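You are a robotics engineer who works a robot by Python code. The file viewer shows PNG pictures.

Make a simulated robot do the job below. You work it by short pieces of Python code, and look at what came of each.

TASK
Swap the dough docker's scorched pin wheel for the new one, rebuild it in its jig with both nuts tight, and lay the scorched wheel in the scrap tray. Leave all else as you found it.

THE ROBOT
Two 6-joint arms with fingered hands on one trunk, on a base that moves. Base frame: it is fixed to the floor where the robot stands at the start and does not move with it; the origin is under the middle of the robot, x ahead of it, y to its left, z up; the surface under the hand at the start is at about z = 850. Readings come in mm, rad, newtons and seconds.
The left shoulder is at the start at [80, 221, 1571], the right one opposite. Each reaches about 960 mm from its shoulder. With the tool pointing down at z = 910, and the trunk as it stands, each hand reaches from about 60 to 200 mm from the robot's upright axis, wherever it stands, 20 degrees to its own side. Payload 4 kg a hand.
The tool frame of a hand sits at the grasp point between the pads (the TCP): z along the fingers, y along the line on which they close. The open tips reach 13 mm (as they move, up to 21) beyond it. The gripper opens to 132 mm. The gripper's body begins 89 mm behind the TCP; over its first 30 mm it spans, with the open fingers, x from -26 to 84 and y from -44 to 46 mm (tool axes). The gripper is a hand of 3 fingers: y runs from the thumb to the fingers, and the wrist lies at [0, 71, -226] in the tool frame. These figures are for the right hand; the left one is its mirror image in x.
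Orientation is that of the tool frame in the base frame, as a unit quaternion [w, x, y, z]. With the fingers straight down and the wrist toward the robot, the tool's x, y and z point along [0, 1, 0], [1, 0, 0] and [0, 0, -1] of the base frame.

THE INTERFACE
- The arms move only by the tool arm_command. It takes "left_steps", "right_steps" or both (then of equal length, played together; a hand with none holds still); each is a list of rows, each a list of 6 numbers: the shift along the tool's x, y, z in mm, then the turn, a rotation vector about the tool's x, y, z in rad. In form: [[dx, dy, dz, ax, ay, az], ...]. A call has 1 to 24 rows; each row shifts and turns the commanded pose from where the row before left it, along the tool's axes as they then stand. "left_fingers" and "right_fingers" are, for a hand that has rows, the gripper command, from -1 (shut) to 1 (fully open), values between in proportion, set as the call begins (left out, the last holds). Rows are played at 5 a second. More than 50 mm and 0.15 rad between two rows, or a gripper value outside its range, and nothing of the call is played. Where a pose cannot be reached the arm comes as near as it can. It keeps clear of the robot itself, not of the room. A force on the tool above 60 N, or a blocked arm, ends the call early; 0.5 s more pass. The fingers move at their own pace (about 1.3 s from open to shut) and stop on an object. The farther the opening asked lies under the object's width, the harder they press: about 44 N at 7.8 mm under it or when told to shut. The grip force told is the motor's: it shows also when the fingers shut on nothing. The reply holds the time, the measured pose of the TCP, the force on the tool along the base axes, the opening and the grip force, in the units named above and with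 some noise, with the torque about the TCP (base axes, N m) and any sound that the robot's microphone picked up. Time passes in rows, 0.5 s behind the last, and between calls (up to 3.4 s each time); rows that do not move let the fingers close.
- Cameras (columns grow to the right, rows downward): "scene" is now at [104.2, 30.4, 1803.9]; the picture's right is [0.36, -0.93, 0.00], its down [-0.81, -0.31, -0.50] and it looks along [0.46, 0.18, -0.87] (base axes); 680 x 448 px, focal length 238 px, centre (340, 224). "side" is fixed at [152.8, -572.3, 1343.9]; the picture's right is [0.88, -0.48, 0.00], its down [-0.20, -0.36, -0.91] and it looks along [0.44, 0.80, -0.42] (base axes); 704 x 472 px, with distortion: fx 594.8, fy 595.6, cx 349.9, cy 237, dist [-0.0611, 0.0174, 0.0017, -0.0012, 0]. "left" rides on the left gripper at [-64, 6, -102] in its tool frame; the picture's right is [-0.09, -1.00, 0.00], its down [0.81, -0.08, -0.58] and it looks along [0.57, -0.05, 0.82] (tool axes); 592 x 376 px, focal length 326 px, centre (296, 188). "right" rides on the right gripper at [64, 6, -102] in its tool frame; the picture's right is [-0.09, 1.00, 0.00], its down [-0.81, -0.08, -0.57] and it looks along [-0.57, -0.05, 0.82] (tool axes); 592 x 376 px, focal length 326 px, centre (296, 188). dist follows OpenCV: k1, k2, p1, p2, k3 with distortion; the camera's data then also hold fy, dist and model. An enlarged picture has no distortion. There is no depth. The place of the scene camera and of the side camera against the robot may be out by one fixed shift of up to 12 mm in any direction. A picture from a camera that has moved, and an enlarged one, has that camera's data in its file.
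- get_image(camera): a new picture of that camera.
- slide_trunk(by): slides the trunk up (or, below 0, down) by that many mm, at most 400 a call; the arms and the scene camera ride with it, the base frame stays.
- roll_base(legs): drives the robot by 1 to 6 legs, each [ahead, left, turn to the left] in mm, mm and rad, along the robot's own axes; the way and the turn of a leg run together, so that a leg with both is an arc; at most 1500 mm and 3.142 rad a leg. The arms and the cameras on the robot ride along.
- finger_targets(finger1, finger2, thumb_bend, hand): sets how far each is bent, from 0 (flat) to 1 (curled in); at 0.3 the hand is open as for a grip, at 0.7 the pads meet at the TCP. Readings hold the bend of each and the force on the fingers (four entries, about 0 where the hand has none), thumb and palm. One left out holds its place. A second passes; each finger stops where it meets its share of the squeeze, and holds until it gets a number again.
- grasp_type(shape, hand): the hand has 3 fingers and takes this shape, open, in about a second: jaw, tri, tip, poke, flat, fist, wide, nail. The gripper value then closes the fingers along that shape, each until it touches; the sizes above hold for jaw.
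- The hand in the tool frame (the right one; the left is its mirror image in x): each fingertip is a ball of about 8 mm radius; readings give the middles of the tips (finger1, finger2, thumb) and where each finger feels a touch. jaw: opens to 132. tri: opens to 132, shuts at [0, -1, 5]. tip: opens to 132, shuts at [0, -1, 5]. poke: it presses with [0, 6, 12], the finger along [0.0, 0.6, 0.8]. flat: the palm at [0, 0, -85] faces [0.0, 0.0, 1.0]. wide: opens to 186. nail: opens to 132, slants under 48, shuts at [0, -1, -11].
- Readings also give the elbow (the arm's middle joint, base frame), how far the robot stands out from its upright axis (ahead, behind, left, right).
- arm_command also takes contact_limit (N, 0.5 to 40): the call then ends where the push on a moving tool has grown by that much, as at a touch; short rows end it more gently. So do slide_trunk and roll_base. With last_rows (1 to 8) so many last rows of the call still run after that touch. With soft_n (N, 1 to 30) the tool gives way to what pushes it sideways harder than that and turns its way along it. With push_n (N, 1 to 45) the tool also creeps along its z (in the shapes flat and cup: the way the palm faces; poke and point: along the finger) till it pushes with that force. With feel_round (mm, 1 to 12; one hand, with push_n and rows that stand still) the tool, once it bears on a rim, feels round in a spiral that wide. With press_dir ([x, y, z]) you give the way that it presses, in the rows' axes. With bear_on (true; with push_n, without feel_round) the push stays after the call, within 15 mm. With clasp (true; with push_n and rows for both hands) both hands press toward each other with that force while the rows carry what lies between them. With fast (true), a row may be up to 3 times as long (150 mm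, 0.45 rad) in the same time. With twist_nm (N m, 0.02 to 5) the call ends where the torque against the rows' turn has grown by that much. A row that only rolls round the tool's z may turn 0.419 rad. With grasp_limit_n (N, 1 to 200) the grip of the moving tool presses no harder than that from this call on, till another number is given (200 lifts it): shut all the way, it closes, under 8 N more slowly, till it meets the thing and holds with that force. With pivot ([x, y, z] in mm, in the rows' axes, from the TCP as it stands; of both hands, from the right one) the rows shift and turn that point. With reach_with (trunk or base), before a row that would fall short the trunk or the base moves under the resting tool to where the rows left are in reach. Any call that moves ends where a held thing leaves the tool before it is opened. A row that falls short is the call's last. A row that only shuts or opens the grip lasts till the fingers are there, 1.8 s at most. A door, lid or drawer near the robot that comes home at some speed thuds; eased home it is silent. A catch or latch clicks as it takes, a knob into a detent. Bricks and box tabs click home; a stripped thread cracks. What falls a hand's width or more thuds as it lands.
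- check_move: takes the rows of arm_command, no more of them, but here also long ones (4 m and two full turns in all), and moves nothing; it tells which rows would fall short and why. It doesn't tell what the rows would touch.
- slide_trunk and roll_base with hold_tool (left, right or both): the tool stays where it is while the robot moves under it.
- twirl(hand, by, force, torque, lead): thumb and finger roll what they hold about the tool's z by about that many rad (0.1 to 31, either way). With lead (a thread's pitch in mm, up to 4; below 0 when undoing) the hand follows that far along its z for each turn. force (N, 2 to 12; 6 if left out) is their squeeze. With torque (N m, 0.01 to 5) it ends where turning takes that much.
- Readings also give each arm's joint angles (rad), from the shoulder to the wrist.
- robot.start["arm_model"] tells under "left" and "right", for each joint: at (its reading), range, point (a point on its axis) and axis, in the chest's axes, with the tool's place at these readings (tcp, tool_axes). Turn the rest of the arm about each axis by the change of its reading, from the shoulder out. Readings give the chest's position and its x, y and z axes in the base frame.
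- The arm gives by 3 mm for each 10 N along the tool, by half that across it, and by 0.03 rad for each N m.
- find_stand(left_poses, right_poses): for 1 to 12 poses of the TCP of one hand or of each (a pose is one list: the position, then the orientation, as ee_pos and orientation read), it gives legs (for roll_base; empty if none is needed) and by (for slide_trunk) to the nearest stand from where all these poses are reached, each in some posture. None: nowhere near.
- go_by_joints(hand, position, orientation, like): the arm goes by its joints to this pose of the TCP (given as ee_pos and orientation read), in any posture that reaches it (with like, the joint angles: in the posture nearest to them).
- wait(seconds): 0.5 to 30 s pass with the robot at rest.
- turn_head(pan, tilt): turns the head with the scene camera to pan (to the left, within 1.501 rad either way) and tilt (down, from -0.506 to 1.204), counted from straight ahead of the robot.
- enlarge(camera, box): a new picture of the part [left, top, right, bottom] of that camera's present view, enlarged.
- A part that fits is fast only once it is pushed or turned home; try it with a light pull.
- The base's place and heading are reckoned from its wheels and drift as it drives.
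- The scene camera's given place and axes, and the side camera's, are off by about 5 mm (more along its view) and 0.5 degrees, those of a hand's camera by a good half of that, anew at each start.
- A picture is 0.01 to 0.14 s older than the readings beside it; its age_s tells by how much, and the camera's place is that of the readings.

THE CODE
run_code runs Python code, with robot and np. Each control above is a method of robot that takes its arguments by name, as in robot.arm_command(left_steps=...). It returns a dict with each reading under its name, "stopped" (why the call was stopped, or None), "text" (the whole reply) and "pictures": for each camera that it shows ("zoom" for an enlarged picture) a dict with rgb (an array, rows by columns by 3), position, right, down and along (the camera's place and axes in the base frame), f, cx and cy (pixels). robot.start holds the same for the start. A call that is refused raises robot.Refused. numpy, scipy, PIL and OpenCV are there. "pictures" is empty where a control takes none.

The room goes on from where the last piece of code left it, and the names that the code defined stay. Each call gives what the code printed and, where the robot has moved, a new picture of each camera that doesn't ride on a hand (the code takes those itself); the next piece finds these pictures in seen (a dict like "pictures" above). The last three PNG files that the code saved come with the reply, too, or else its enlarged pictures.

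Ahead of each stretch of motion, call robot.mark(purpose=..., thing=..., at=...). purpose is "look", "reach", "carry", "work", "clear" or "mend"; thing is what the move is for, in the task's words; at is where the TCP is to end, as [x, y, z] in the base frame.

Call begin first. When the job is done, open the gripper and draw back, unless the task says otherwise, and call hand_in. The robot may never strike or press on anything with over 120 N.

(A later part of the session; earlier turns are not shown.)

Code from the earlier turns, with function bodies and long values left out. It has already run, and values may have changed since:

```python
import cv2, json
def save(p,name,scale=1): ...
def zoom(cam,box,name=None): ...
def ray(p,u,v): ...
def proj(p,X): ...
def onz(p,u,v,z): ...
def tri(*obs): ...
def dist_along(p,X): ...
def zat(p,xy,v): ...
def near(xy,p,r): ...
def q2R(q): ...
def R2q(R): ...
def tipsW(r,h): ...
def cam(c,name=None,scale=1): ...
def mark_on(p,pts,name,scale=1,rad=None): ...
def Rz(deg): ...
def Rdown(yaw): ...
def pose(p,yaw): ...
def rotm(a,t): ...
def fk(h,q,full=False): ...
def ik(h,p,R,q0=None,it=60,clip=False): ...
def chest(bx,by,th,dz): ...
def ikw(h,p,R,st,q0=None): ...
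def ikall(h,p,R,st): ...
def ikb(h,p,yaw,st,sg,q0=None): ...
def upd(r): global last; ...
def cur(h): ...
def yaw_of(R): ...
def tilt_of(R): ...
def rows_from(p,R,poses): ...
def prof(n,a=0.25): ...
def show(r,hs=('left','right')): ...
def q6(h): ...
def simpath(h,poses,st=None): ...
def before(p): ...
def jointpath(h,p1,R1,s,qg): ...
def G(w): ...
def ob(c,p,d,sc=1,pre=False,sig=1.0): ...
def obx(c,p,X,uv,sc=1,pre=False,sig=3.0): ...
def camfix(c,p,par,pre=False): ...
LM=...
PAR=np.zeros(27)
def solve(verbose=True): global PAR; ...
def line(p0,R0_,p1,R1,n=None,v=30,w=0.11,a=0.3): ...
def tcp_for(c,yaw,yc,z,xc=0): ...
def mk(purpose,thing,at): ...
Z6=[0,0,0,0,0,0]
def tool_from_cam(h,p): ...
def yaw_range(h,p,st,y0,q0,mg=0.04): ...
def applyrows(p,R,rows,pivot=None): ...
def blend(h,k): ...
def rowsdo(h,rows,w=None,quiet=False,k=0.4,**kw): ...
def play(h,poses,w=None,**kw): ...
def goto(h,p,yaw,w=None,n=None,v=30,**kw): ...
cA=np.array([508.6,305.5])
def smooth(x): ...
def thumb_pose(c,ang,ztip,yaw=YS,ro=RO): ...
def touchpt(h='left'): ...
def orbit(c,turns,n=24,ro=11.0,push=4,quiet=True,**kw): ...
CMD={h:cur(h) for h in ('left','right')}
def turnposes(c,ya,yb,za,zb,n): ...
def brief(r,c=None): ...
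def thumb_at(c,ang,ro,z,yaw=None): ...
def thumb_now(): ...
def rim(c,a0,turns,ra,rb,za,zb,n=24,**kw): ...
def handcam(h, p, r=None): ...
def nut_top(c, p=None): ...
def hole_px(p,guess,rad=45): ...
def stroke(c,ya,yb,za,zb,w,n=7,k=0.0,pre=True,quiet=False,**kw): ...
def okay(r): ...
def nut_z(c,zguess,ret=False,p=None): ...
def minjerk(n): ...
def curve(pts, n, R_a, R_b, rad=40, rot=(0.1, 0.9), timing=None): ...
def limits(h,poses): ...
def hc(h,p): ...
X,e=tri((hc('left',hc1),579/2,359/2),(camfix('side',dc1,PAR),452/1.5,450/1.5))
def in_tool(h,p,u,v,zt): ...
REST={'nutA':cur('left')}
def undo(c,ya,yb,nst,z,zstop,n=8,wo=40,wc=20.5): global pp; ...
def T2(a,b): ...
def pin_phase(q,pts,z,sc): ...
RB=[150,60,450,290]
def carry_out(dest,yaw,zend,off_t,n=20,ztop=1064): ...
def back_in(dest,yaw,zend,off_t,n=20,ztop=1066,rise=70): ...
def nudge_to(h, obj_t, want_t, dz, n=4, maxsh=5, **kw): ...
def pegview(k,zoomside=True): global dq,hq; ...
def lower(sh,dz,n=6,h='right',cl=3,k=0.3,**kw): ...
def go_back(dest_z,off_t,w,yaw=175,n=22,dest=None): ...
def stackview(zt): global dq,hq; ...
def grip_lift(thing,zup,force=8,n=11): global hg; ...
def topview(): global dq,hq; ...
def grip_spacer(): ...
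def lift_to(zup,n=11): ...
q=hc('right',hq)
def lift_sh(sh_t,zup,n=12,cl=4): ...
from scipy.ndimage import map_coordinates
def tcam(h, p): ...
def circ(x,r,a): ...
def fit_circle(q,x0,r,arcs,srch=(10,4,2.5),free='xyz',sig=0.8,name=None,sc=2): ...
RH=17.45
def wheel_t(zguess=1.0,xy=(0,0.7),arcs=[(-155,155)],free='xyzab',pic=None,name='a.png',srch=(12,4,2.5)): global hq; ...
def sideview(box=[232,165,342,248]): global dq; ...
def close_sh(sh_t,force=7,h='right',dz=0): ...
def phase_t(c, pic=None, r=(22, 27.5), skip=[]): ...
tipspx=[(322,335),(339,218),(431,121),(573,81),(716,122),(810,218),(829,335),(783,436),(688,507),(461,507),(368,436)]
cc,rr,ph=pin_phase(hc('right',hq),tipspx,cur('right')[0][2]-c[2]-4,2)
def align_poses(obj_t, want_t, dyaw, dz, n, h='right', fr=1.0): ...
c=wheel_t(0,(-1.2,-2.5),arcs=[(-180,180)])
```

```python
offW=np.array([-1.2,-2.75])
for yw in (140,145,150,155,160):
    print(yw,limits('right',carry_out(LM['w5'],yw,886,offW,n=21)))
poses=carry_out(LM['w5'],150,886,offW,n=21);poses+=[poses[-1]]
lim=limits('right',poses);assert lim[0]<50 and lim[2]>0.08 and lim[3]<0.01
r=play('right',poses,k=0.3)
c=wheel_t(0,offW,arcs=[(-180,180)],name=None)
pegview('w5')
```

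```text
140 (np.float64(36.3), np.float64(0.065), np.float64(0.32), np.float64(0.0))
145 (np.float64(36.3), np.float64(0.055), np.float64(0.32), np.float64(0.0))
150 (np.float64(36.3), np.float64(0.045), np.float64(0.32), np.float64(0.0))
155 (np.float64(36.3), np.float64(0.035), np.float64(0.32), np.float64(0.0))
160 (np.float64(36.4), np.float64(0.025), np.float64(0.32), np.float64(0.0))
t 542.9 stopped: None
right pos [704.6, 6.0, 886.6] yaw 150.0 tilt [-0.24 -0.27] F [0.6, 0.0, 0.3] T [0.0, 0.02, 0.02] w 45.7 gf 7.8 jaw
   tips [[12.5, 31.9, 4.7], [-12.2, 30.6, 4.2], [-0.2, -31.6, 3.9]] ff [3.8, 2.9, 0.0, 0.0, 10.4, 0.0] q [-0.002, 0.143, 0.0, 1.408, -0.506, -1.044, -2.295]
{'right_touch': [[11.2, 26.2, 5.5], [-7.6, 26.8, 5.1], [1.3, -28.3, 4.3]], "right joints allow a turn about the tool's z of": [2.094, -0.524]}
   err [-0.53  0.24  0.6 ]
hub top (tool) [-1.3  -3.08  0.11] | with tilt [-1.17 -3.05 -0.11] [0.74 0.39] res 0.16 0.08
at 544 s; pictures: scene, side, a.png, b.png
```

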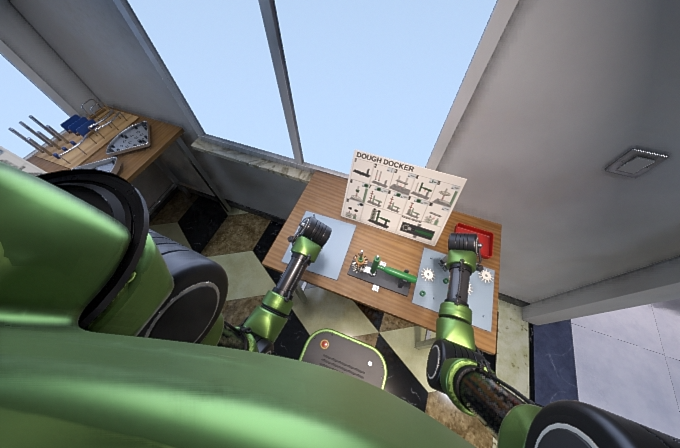

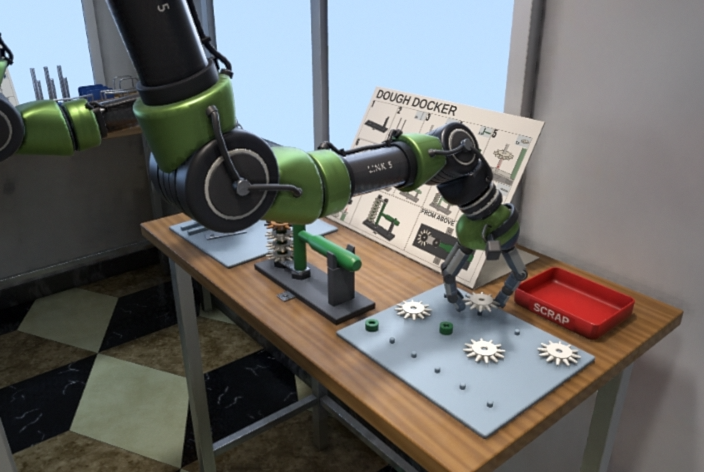

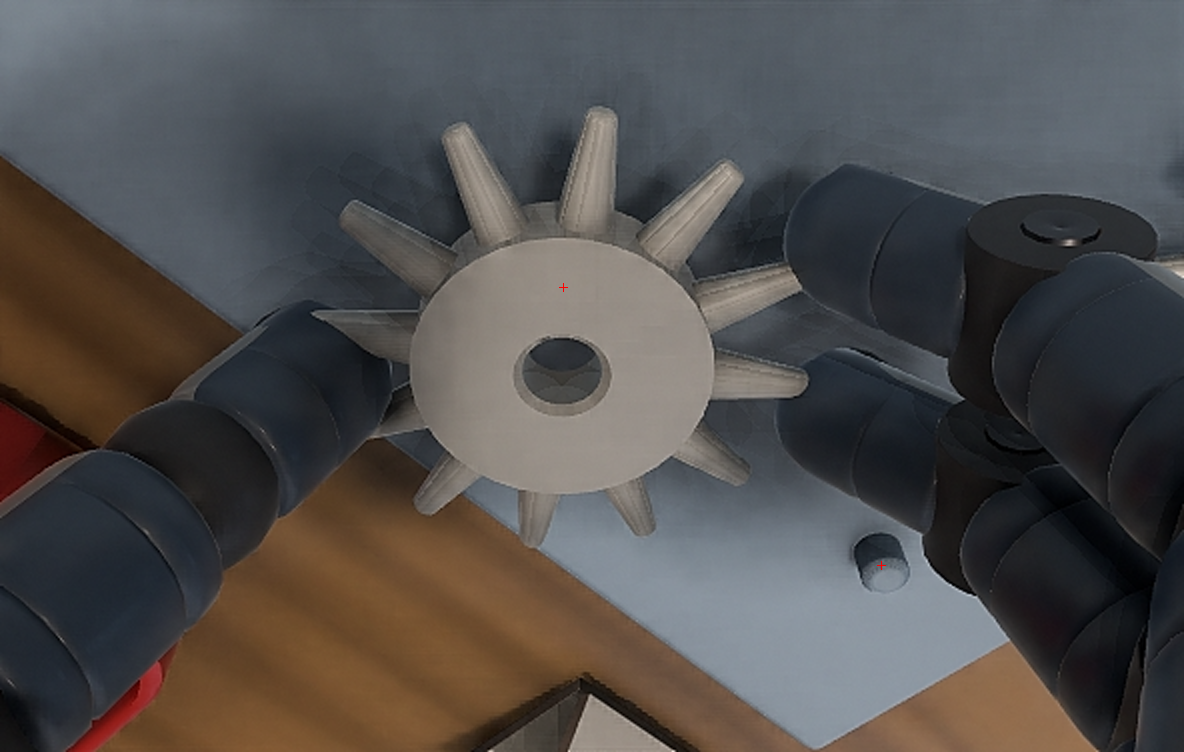

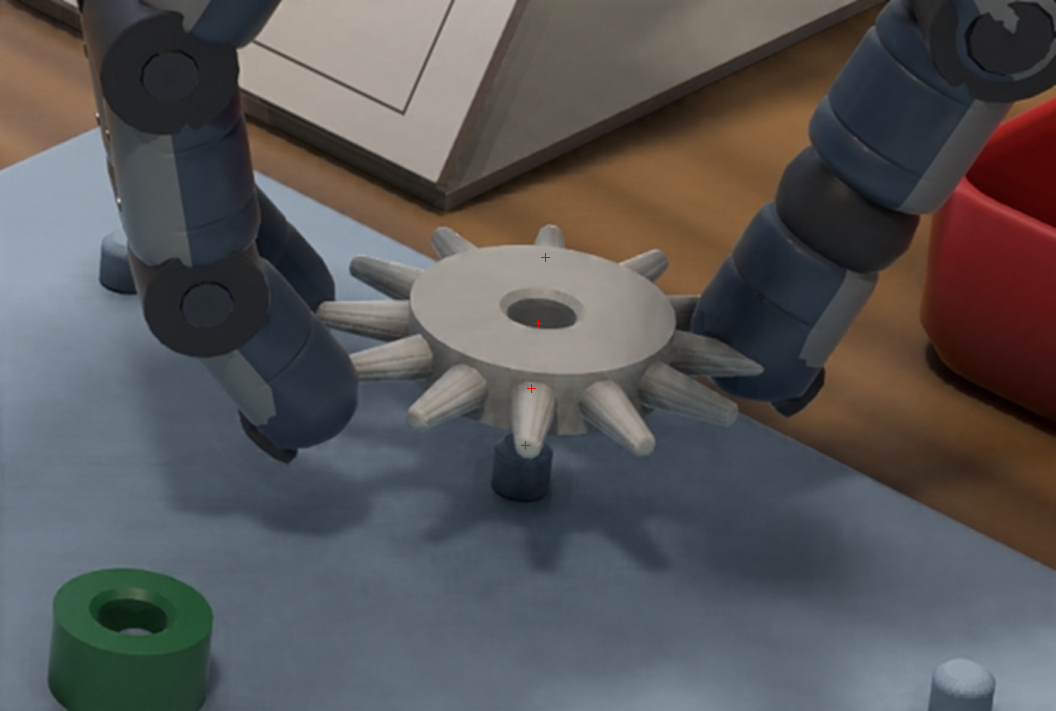

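```python
qs=camfix('side',dq,PAR);z0=CMD['right'][0][2]
pg=onz(qs,521.5/1.5,486/1.5,858);wh=onz(qs,542/1.5,308/1.5,z0-0.0)
print('peg',pg,'wheel',wh,'diff',pg-wh)
w4t=in_tool('right',hq,885/2,574/2,cur('right')[0][2]-865.3);R_=cur('right')[1]
w5t=w4t+R_.T@(LM['w5']-LM['w4']);print('w4',w4t,'w5 (tool)',w5t,'diff',R_@np.r_[w5t[:2]-c[:2],0])
qh=hc('right',hq)
for u,v in [(0,160),(240,330),(560,558),(815,748)]: print(onz(qh,u/2,v/2,858))
```

```text
peg [708.25   5.31 858.  ] wheel [707.42   4.12 886.18] diff [  0.83   1.19 -28.18]
w4 [-56.45  42.89  21.3 ] w5 (tool) [-2.92 -2.62 21.59] diff [ 0.41  1.64 -0.01]
[758.97 -48.02 858.  ]
[751.8 -12.3 858. ]
[739.69  49.15 858.  ]
[727.91 116.96 858.  ]
at 544 s; pictures: none, as the robot has not moved
```

```python
r=lower(np.array([0.6,1.4]),-15.5,n=6,cl=4)
c=wheel_t(0,offW,arcs=[(-180,180)],name=None)
pegview('w5')
```

```text
t 547.1 stopped: None
right pos [705.6, 7.1, 873.3] yaw 150.0 tilt [-0.3  -0.17] F [-0.5, -0.9, 2.2] T [0.03, 0.09, 0.02] w 45.6 gf 7.7 jaw
   tips [[12.1, 30.5, 4.4], [-12.2, 30.6, 4.2], [-0.2, -31.6, 3.9]] ff [7.0, 3.1, 0.1, 0.0, 10.7, 0.0] q [-0.005, 0.154, 0.0, 1.354, -0.52, -1.009, -2.265]
{'right_touch': [[9.8, 27.9, 9.2], [-8.3, 26.5, 6.3], [0.4, -29.4, 3.8]], "right joints allow a turn about the tool's z of": [5.585, -0.524]}
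   err [ 0.03 -0.13  2.62]
hub top (tool) [-1.33 -3.2   0.07] | with tilt [-1.15 -3.16 -0.24] [0.59 0.61] res 0.18 0.09
at 548 s; pictures: scene, side, a.png, b.png
```

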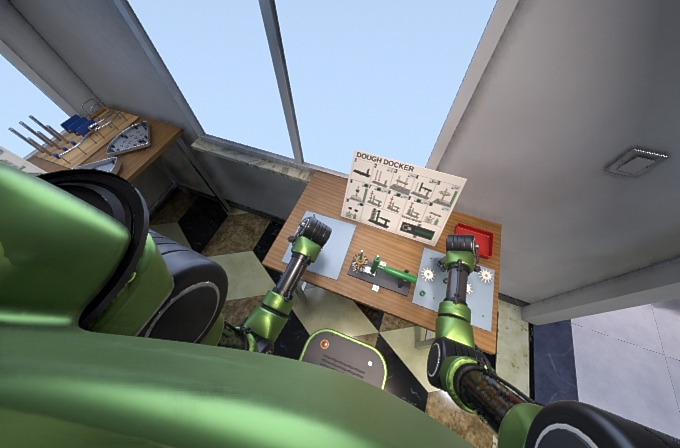

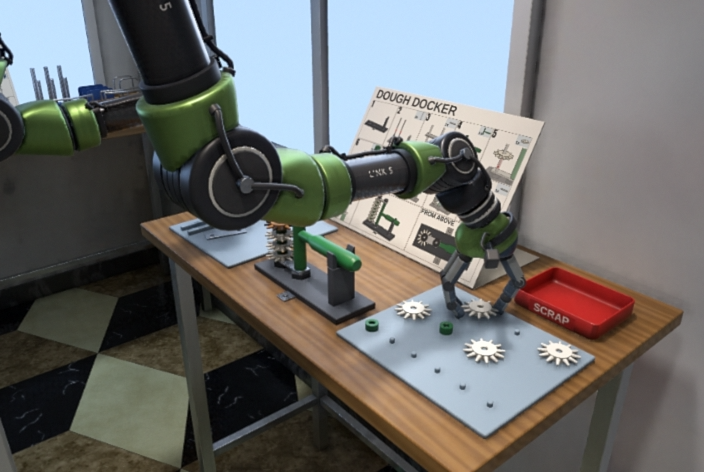

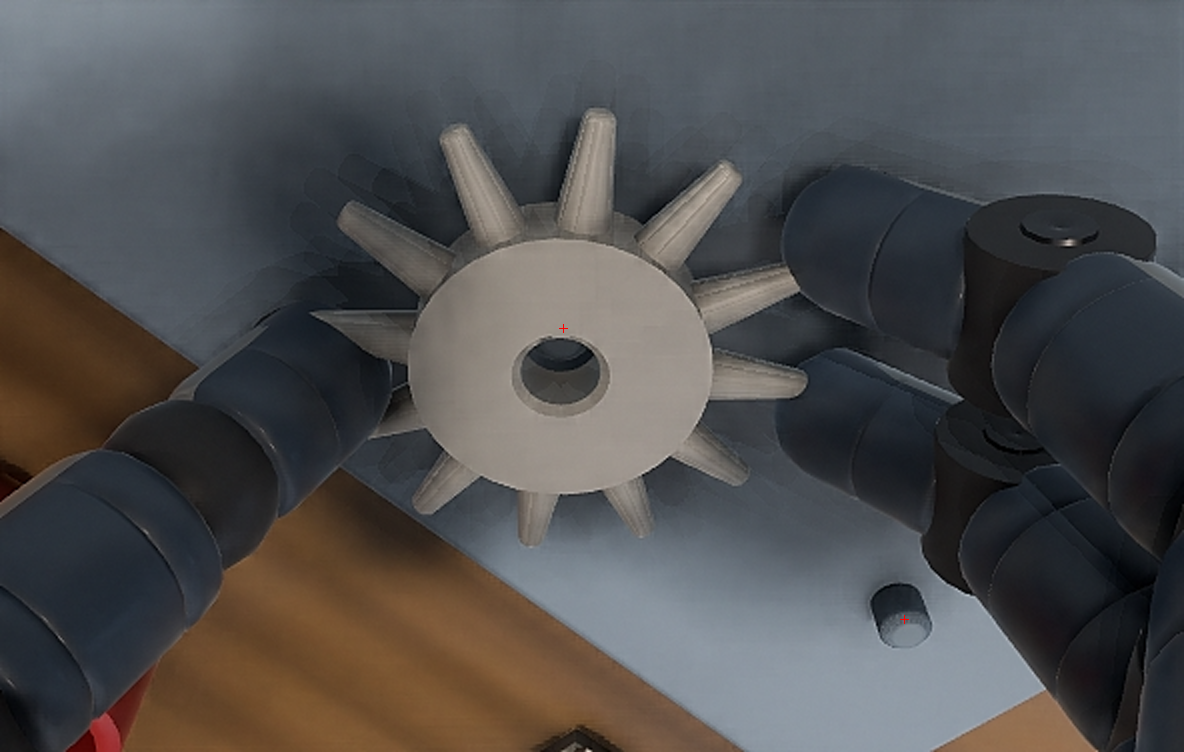

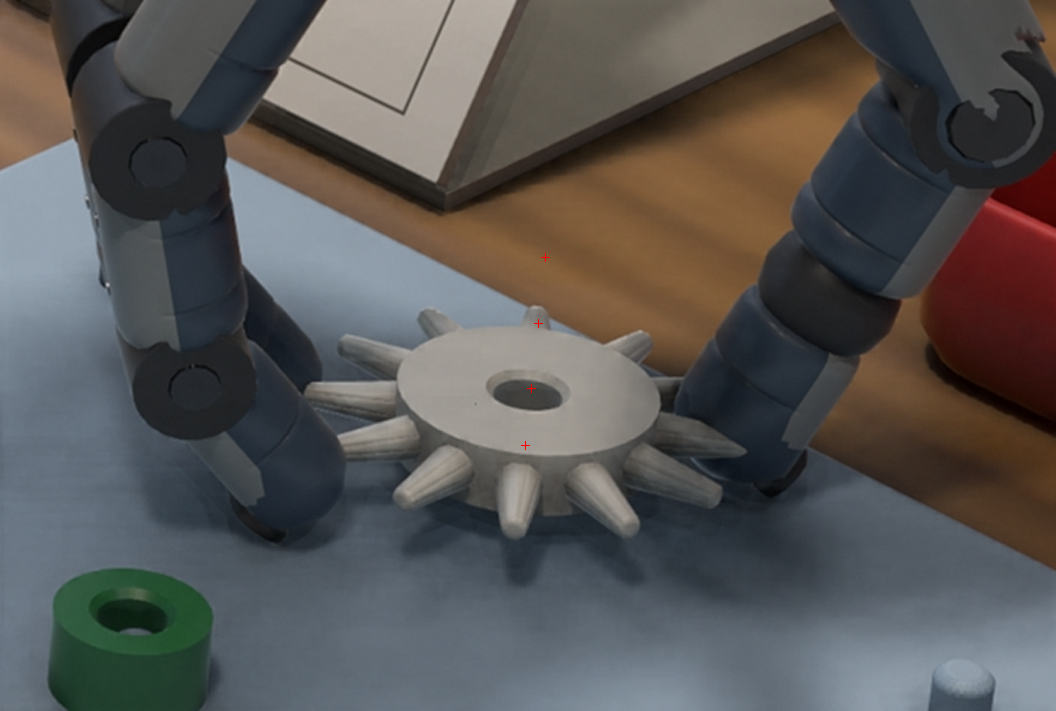

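```python
r=rowsdo('right',[[0,0,0.8,-0.02,0,0]],k=0.0)
r=rowsdo('right',[Z6]*2,w=60,k=0.0)
pegview('w5')
```

```text
t 550.5 stopped: None
right pos [706.0, 6.9, 873.0] yaw 149.8 tilt [-0.7   0.52] F [-0.7, -0.7, 4.7] T [-0.07, -0.04, -0.03] w 45.6 gf 7.9 jaw
   tips [[11.5, 31.9, 5.3], [-12.2, 30.6, 4.2], [-0.1, -31.4, 2.9]] ff [5.8, 3.4, 0.1, 0.1, 14.9, 0.1] q [0.003, 0.161, 0.0, 1.347, -0.499, -1.009, -2.281]
{'right_touch': [[10.4, 27.3, 8.3], [-7.3, 25.9, 5.9], [0.3, -29.5, 5.8]], "right joints allow a turn about the tool's z of": [5.585, -0.524]}
   err [ 0.42 -0.29  2.33]
t 552.4 stopped: None
right pos [705.9, 6.7, 873.3] yaw 149.8 tilt [-0.75  0.62] F [1.1, -0.2, 1.5] T [-0.05, -0.07, 0.02] w 62.5 gf 0.1 jaw
   tips [[11.8, 38.1, 4.9], [-11.9, 38.0, 5.0], [0.3, -42.4, 3.3]] ff [0.1, 0.0, 0.0, 0.0, 0.9, 0.0] q [0.005, 0.159, 0.0, 1.353, -0.496, -1.012, -2.285]
{'left_mean force': [-0.12, 0.15, -0.07], 'right_mean force': [-0.26, 0.17, 1.0], 'right_touch': [None, None, [1.2, -45.5, 14.1]], "right joints allow a turn about the tool's z of": [5.585, -0.524]}
   err [ 0.32 -0.49  2.63]
at 553 s; pictures: scene, side, a.png, b.png
```

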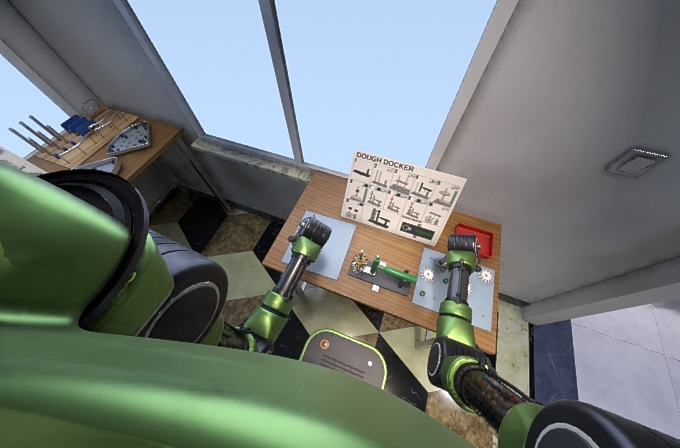

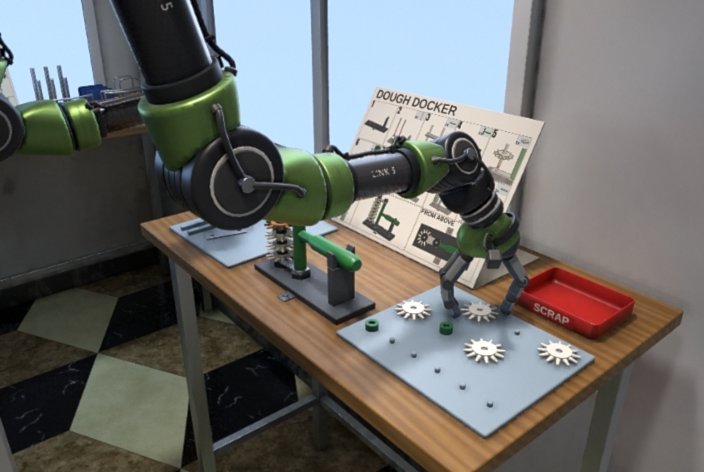

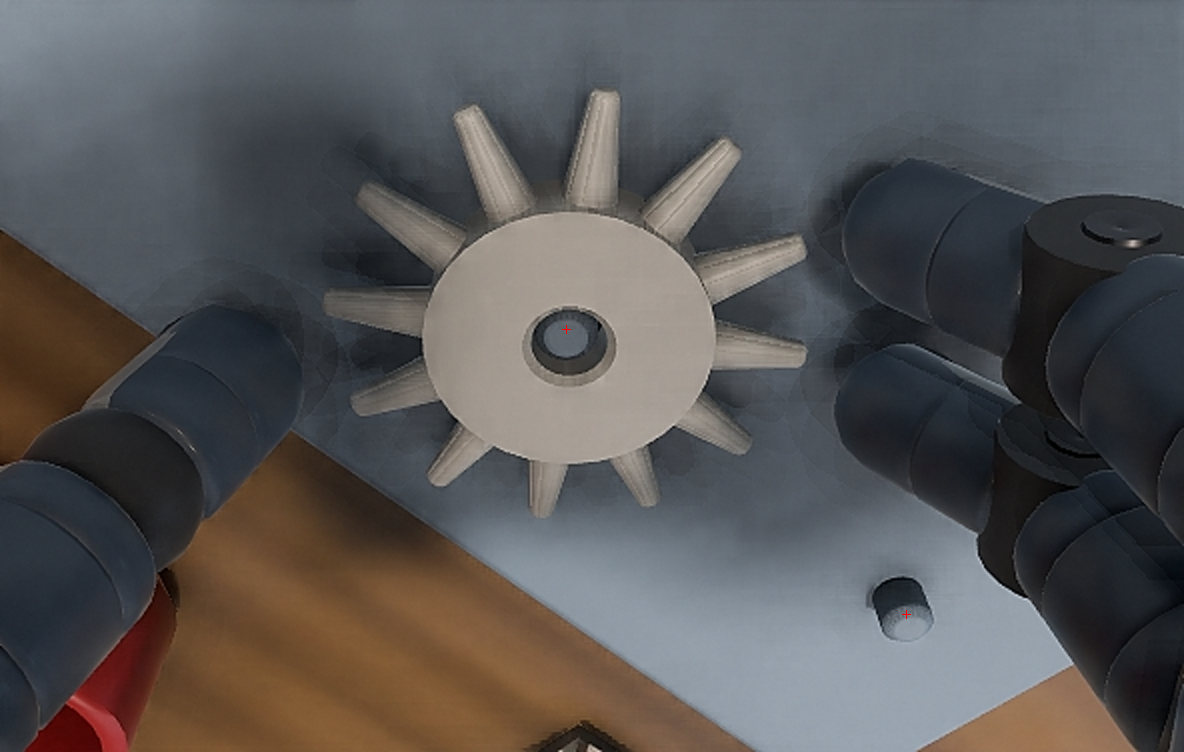

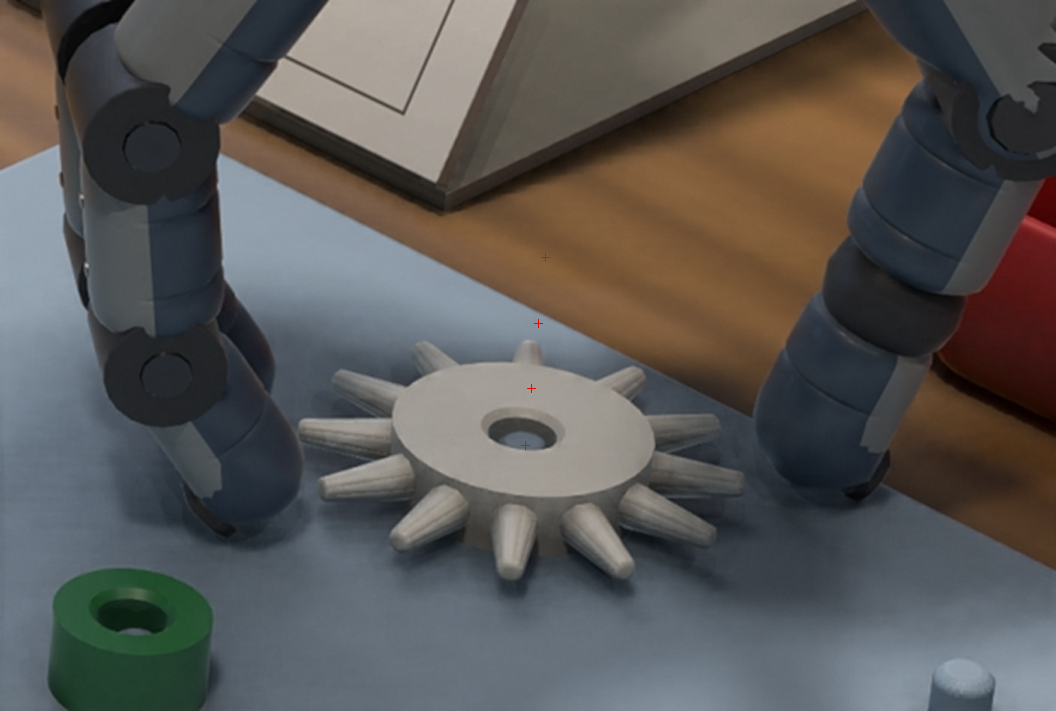

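```python
cW5=wheel_t(6,(-1,-2.3),arcs=[(-180,180)],name=None);phW5=phase_t(cW5);print(phW5)
REST['W5']=(cur('right'),cW5,phW5)
CMD['right']=(CMD['right'][0]+[0,0,1.5],CMD['right'][1])
mk('reach','third spacer',tcp_for(cA,165,2.2,959))
r=go_back(972,(0,2.2),None,yaw=165,n=23)
stackview(955.5)
q=tcam('right',hq);zs=cur('right')[0][2]-955.5
cS,e=fit_circle(q,[0,2.2,zs],10,[(-140,140)],free='xy',srch=(14,5,2.5),name='a.png');print(cS,e)
```

```text
hub top (tool) [-1.15 -2.2   5.71] | with tilt [-1.15 -2.19  5.71] [ 0.89 -0.01] res 0.17 0.09
(np.float64(12.5), np.float32(3.61))
(np.float64(39.1), np.float64(0.028), np.float64(0.26), np.float64(0.0))
Traceback (most recent call last):
  File "code113", line 6, in <module>
    r=go_back(972,(0,2.2),None,yaw=165,n=23)
  File "code76", line 7, in go_back
    return play('right',poses,w=w,k=0.4)
  File "code30", line 23, in play
    def play(h,poses,w=None,**kw): return rowsdo(h,rows_from(*CMD[h],poses),w,**kw)
                                          ~~~~~~^^^^^^^^^^^^^^^^^^^^^^^^^^^^^^^^^^^
  File "code30", line 16, in rowsdo
    r=upd(robot.arm_command(**a,**kw))
          ~~~~~~~~~~~~~~~~~^^^^^^^^^^
Refused: the rows must be a list of 1 to 24 entries
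at 555 s; pictures: 520_zoom.png
```

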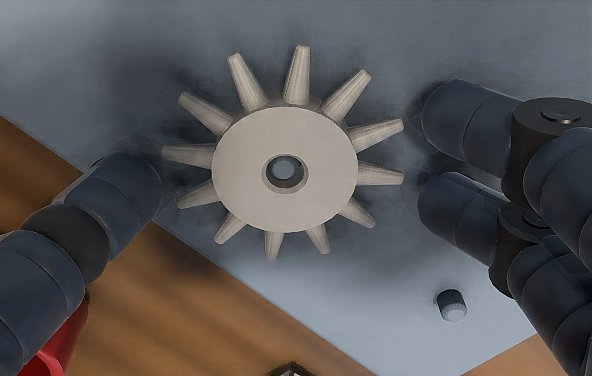

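```python
r=go_back(972,(0,2.2),None,yaw=165,n=22)
stackview(955.5)
q=tcam('right',hq);zs=cur('right')[0][2]-955.5
cS,e=fit_circle(q,[0,2.2,zs],10,[(-140,140)],free='xy',srch=(14,5,2.5),name='a.png');print(cS,e)
cX=wheel_t(zs+12,cS[:2],arcs=[(-130,130)],pic=hq,name=None);print(phase_t(cX))
```

```text
(np.float64(40.8), np.float64(0.029), np.float64(0.26), np.float64(0.0))
t 562.4 stopped: None
right pos [511.0, 304.2, 972.3] yaw 164.8 tilt [-0.05  0.25] F [0.4, -0.2, 0.2] T [-0.01, 0.02, 0.02] w 60.3 gf 0.0 jaw
   tips [[11.8, 38.1, 4.9], [-11.9, 38.0, 5.0], [0.5, -39.2, 4.7]] ff [0.1, 0.0, 0.0, 0.1, 0.0, 0.1] q [-0.829, 0.117, 0.0, 1.689, -0.66, -1.564, -1.944]
{"right joints allow a turn about the tool's z of": [0.698, -0.873]}
   err [ 0.27 -0.73  0.3 ]
[-1.21  1.97 16.8   0.    0.  ] 0.4235956333473253
hub top (tool) [-1.28  2.25 27.74] | with tilt [-1.26  2.25 27.73] [-0.2   0.17] res 0.11 0.10
(np.float64(4.25), np.float32(2.56))
at 563 s; pictures: scene, side, b.png, a.png
```

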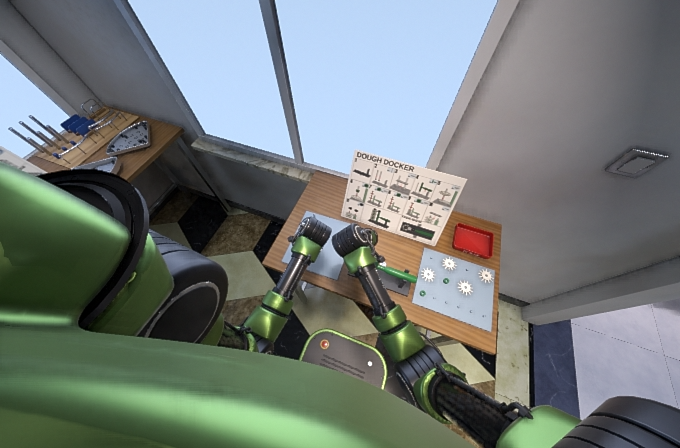

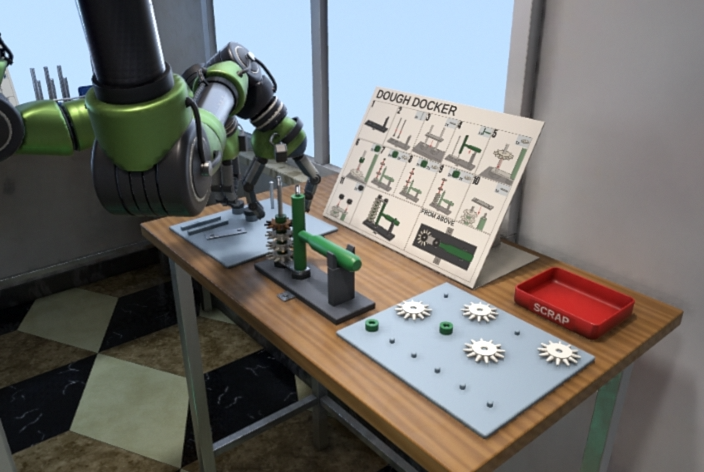

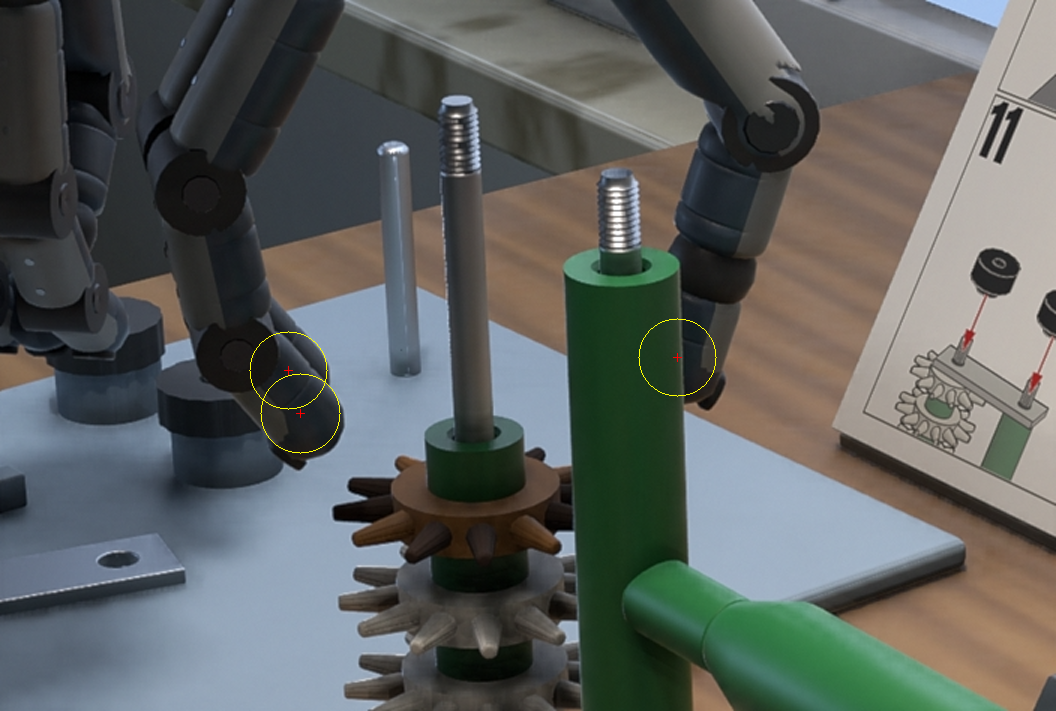

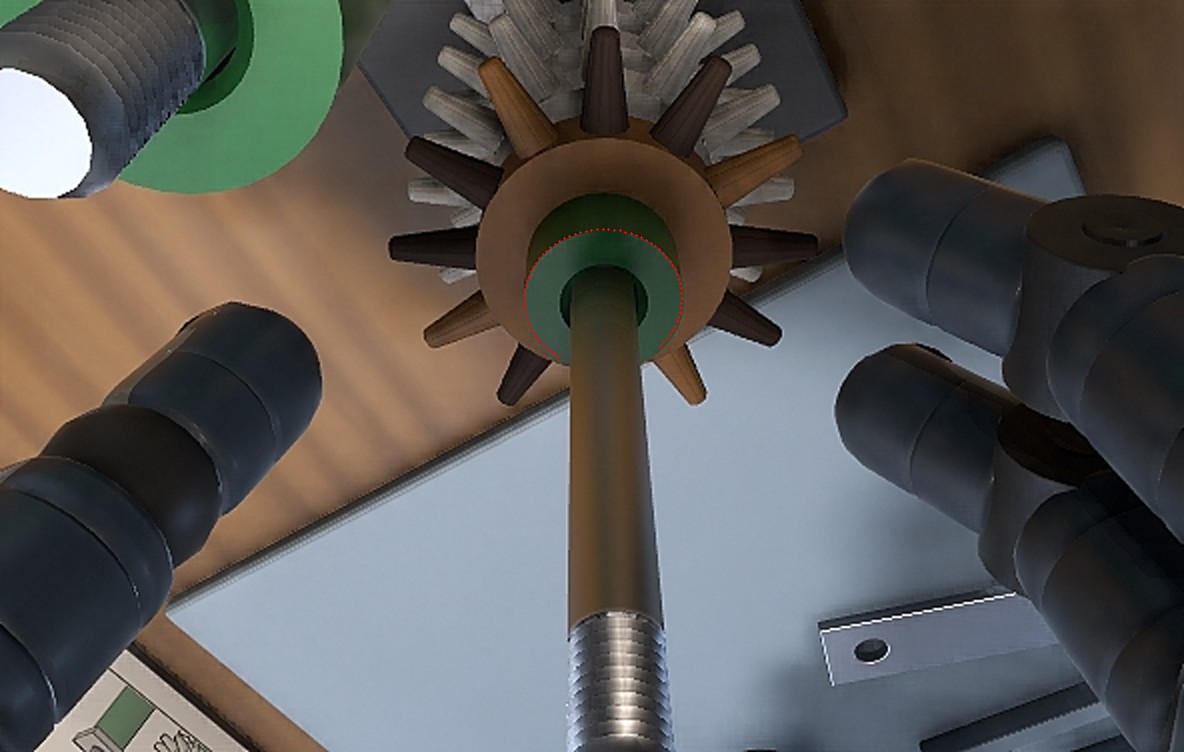

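```python
r=nudge_to('right',(-1.2,2.1),(-0.9,2.2),-12.3,n=4,w=28,k=0.2,contact_limit=3)
assert r['stopped'] is None
grip_spacer()
def spacer_t(z=3.5,name='a.png',arcs=[(-75,-10),(-175,-125),(70,110),(160,180)],r=10):
    global hq
    hq=zoom('right',RB);q=tcam('right',hq)
    cS,e=fit_circle(q,[-0.9,2.2,z],r,arcs,free='xy',srch=(8,4,2.5),name=name);print('spacer',cS[:3],e);return cS[:3]
cS=spacer_t();sideview()
```

```text
shift [0.17 0.26 0.  ] dz -12.3
t 566.5 stopped: None
right pos [510.2, 304.7, 957.3] yaw 164.8 tilt [-0.05  0.25] F [0.2, 0.7, -0.1] T [0.01, 0.0, 0.0] w 27.8 gf 0.0 jaw
   tips [[11.8, 21.6, 5.8], [-12.0, 22.4, 5.2], [-0.2, -22.5, 4.6]] ff [0.1, 0.0, 0.0, 0.0, 0.0, 0.0] q [-0.833, 0.112, 0.0, 1.658, -0.661, -1.538, -1.922]
{"right joints allow a turn about the tool's z of": [0.698, -0.873]}
   err [-0.81 -0.2  -2.52]
t 568.1 stopped: None
right pos [510.1, 304.9, 957.6] yaw 164.8 tilt [-0.05  0.25] F [0.1, -0.4, 0.7] T [-0.02, -0.02, 0.02] w 10.8 gf 5.3 jaw
   tips [[11.7, 13.6, 4.7], [-12.0, 12.2, 4.8], [-0.4, -14.0, 3.7]] ff [3.6, 1.9, 0.0, 0.0, 4.9, 0.1] q [-0.833, 0.113, 0.0, 1.656, -0.661, -1.538, -1.922]
{'left_mean force': [-0.12, 0.03, -0.02], 'right_mean force': [0.07, -0.3, 0.49], 'right_touch': [[6.5, 8.5, 6.8], [-8.2, 9.5, 5.4], [0.3, -6.7, 4.1]], "right joints allow a turn about the tool's z of": [0.698, -0.873]}
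   err [-0.75  0.04 -1.72]
spacer [-1.53  1.47  3.5 ] 0.21079136845864502
at 569 s; pictures: scene, side, a.png, b.png
```

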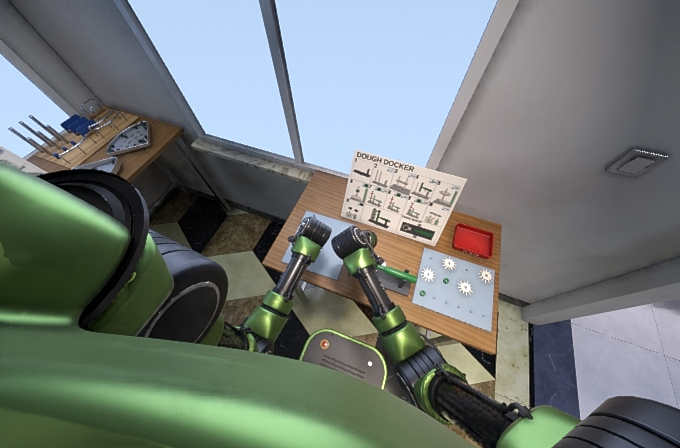

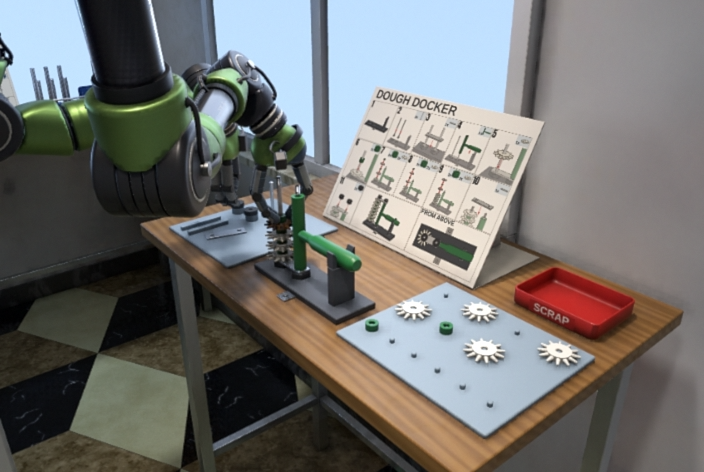

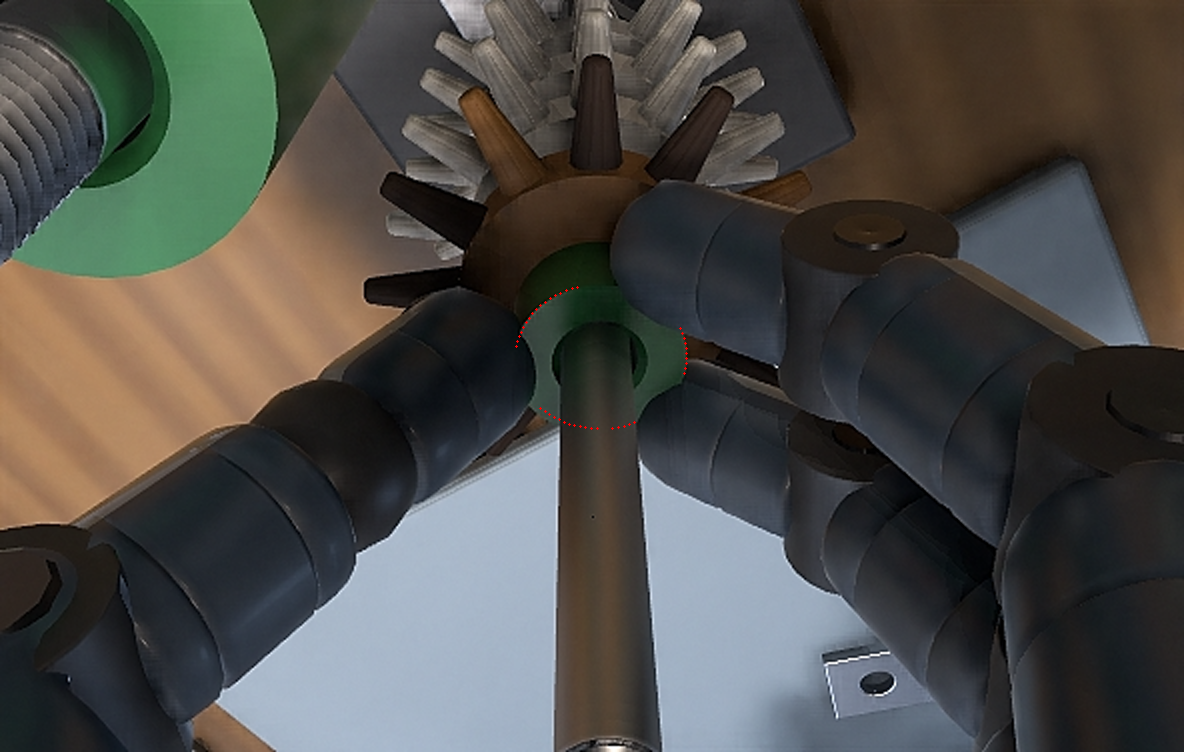

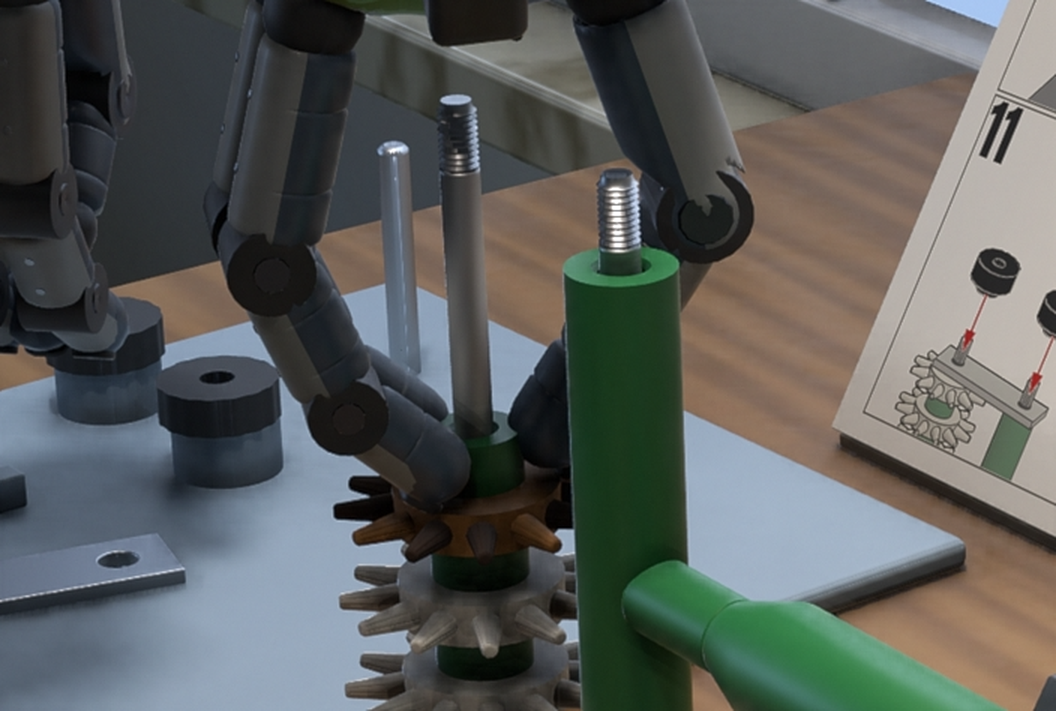

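```python
mk('carry','third spacer',tcp_for(LM['s2'],160,1.5,873.5))
r=lift_sh((0,-0.4),1049,n=14)
assert r['stopped'] is None and r['right_finger forces'][4]>2
cS=spacer_t(name=None);hS4=hq
poses=carry_out(LM['s2'],160,887,cS[:2],n=20);poses+=[poses[-1]]
lim=limits('right',poses);print(lim);assert lim[0]<50 and lim[2]>0.05
r=play('right',poses,k=0.3)
pegview('s2')
```

```text
t 573.5 stopped: None
right pos [510.4, 303.7, 1049.0] yaw 164.8 tilt [-0.05  0.25] F [-0.7, -0.1, 0.0] T [-0.02, 0.04, 0.0] w 10.0 gf 6.4 jaw
   tips [[12.7, 12.1, 4.9], [-12.0, 12.2, 4.8], [0.0, -13.6, 4.1]] ff [3.5, 3.1, 0.0, 0.0, 6.2, 0.0] q [-0.831, 0.161, 0.0, 1.862, -0.67, -1.735, -2.08]
{'right_touch': [[7.9, 8.2, 5.1], [-7.3, 8.7, 4.8], [0.8, -7.2, 4.0]], "right joints allow a turn about the tool's z of": [0.349, -0.873]}
   err [-0.76 -1.06  0.  ]
spacer [-2.34  1.47  3.5 ] 0.38439655740477063
(np.float64(33.6), np.float64(0.01), np.float64(0.25), np.float64(0.0001))
t 578.7 stopped: None
right pos [550.2, 4.9, 886.1] yaw 160.5 tilt [0.28 0.2 ] F [0.2, 0.5, -0.1] T [-0.02, -0.01, -0.01] w 9.9 gf 7.1 jaw
   tips [[12.7, 12.1, 4.9], [-12.0, 12.2, 4.8], [0.0, -13.6, 4.1]] ff [3.4, 3.2, 0.0, 0.0, 6.0, 0.0] q [-0.065, -0.284, 0.0, 1.847, -0.44, -0.993, -2.421]
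{'right_touch': [[7.9, 7.5, 4.7], [-7.0, 8.4, 5.0], [-0.4, -7.5, 3.6]], "right joints allow a turn about the tool's z of": [1.571, -0.349]}
   err [ 0.39 -1.23 -0.9 ]
at 579 s; pictures: scene, side, a.png, b.png
```

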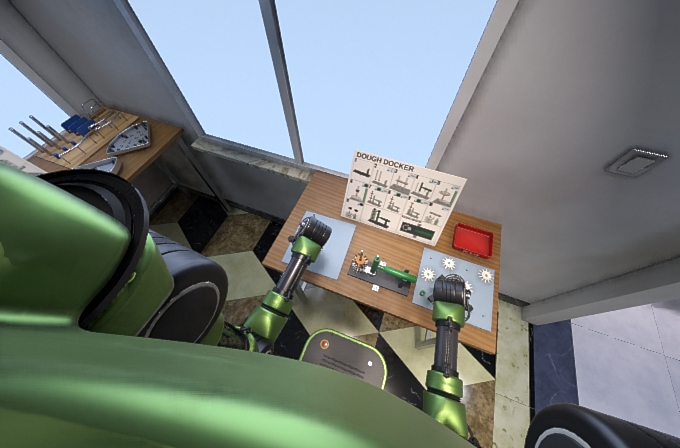

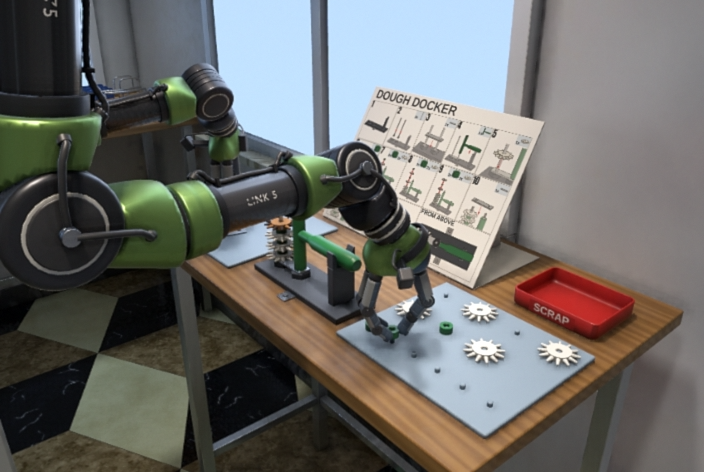

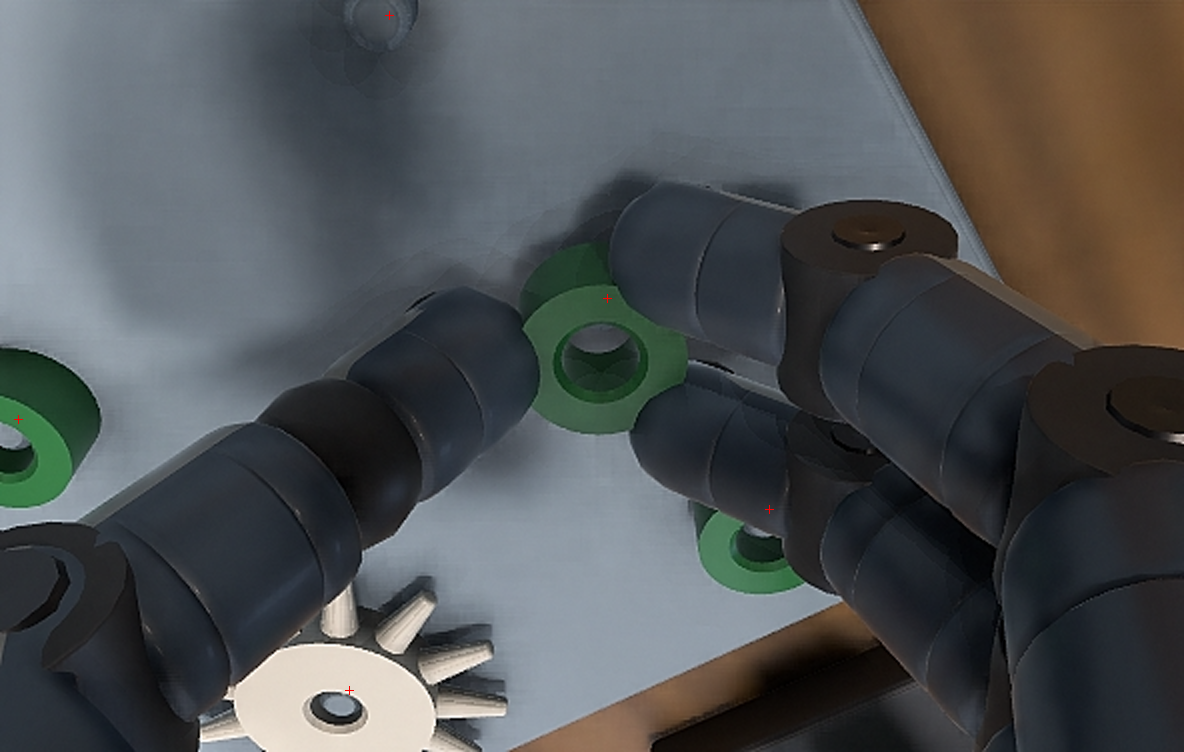

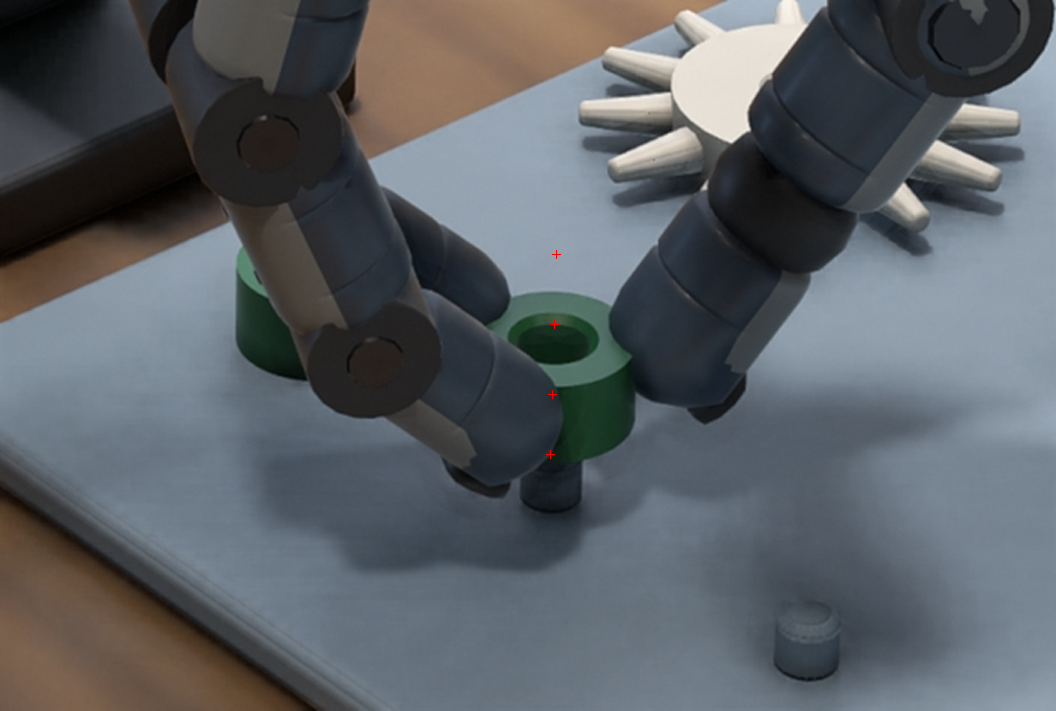

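```python
q=tcam('right',hq);R_=cur('right')[1]
xs,e=fit_circle(q,[-1.5,1.5,2.5],10,[(-75,-10),(-180,-125),(70,110),(165,180)],free='xyz',srch=(6,3,2));print(xs,e)
xw,e=fit_circle(q,in_tool('right',hq,336/2,711/2,20.5),RH,[(-40,130)],free='xyz',srch=(6,3,2));print('W6',xw,e)
zt=xw[2]+0.5
for k,(u,v) in {'s3':(376,15),'w1':(342,704)}.items():
    t=in_tool('right',hq,u/2,v/2,zt);print(k,t,t+R_.T@(LM['s2']-LM[k]))
qs=camfix('side',dq,PAR)
print(onz(qs,551/1.5,495/1.5,858),onz(qs,554/1.5,338/1.5,866+xw[2]-xs[2]))
```

```text
[-0.09  1.41  0.4   0.    0.  ] 0.09359843007080473
W6 [-79.55 -50.2   19.06   0.     0.  ] 0.07927478903293785
s3 [ 35.35 -20.57  19.56] [-2.74  1.29 19.63]
w1 [-77.89 -48.77  19.56] [-3.75  1.63 18.83]
[549.97   9.31 858.  ] [546.37   4.46 884.66]
at 579 s; pictures: none, as the robot has not moved
```

```python
RS=10.26
r=lower(np.array([0.7,1.2]),-12.0,n=5,cl=4)
pegview('s2')
```

```text
t 582.9 stopped: None
right pos [551.7, 8.1, 874.3] yaw 160.5 tilt [0.28 0.2 ] F [0.6, -0.6, -0.9] T [0.01, 0.02, 0.0] w 10.3 gf 7.1 jaw
   tips [[12.7, 12.1, 4.9], [-12.0, 12.2, 4.8], [0.0, -13.6, 4.1]] ff [4.3, 3.2, 0.1, 0.0, 6.6, 0.1] q [-0.07, -0.276, 0.0, 1.805, -0.452, -0.967, -2.398]
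{'right_touch': [[7.3, 8.0, 4.9], [-7.1, 8.5, 4.7], [-0.2, -7.0, 4.6]], "right joints allow a turn about the tool's z of": [1.571, -0.349]}
   err [ 1.08  1.14 -0.43]
at 584 s; pictures: scene, side, a.png, b.png
```

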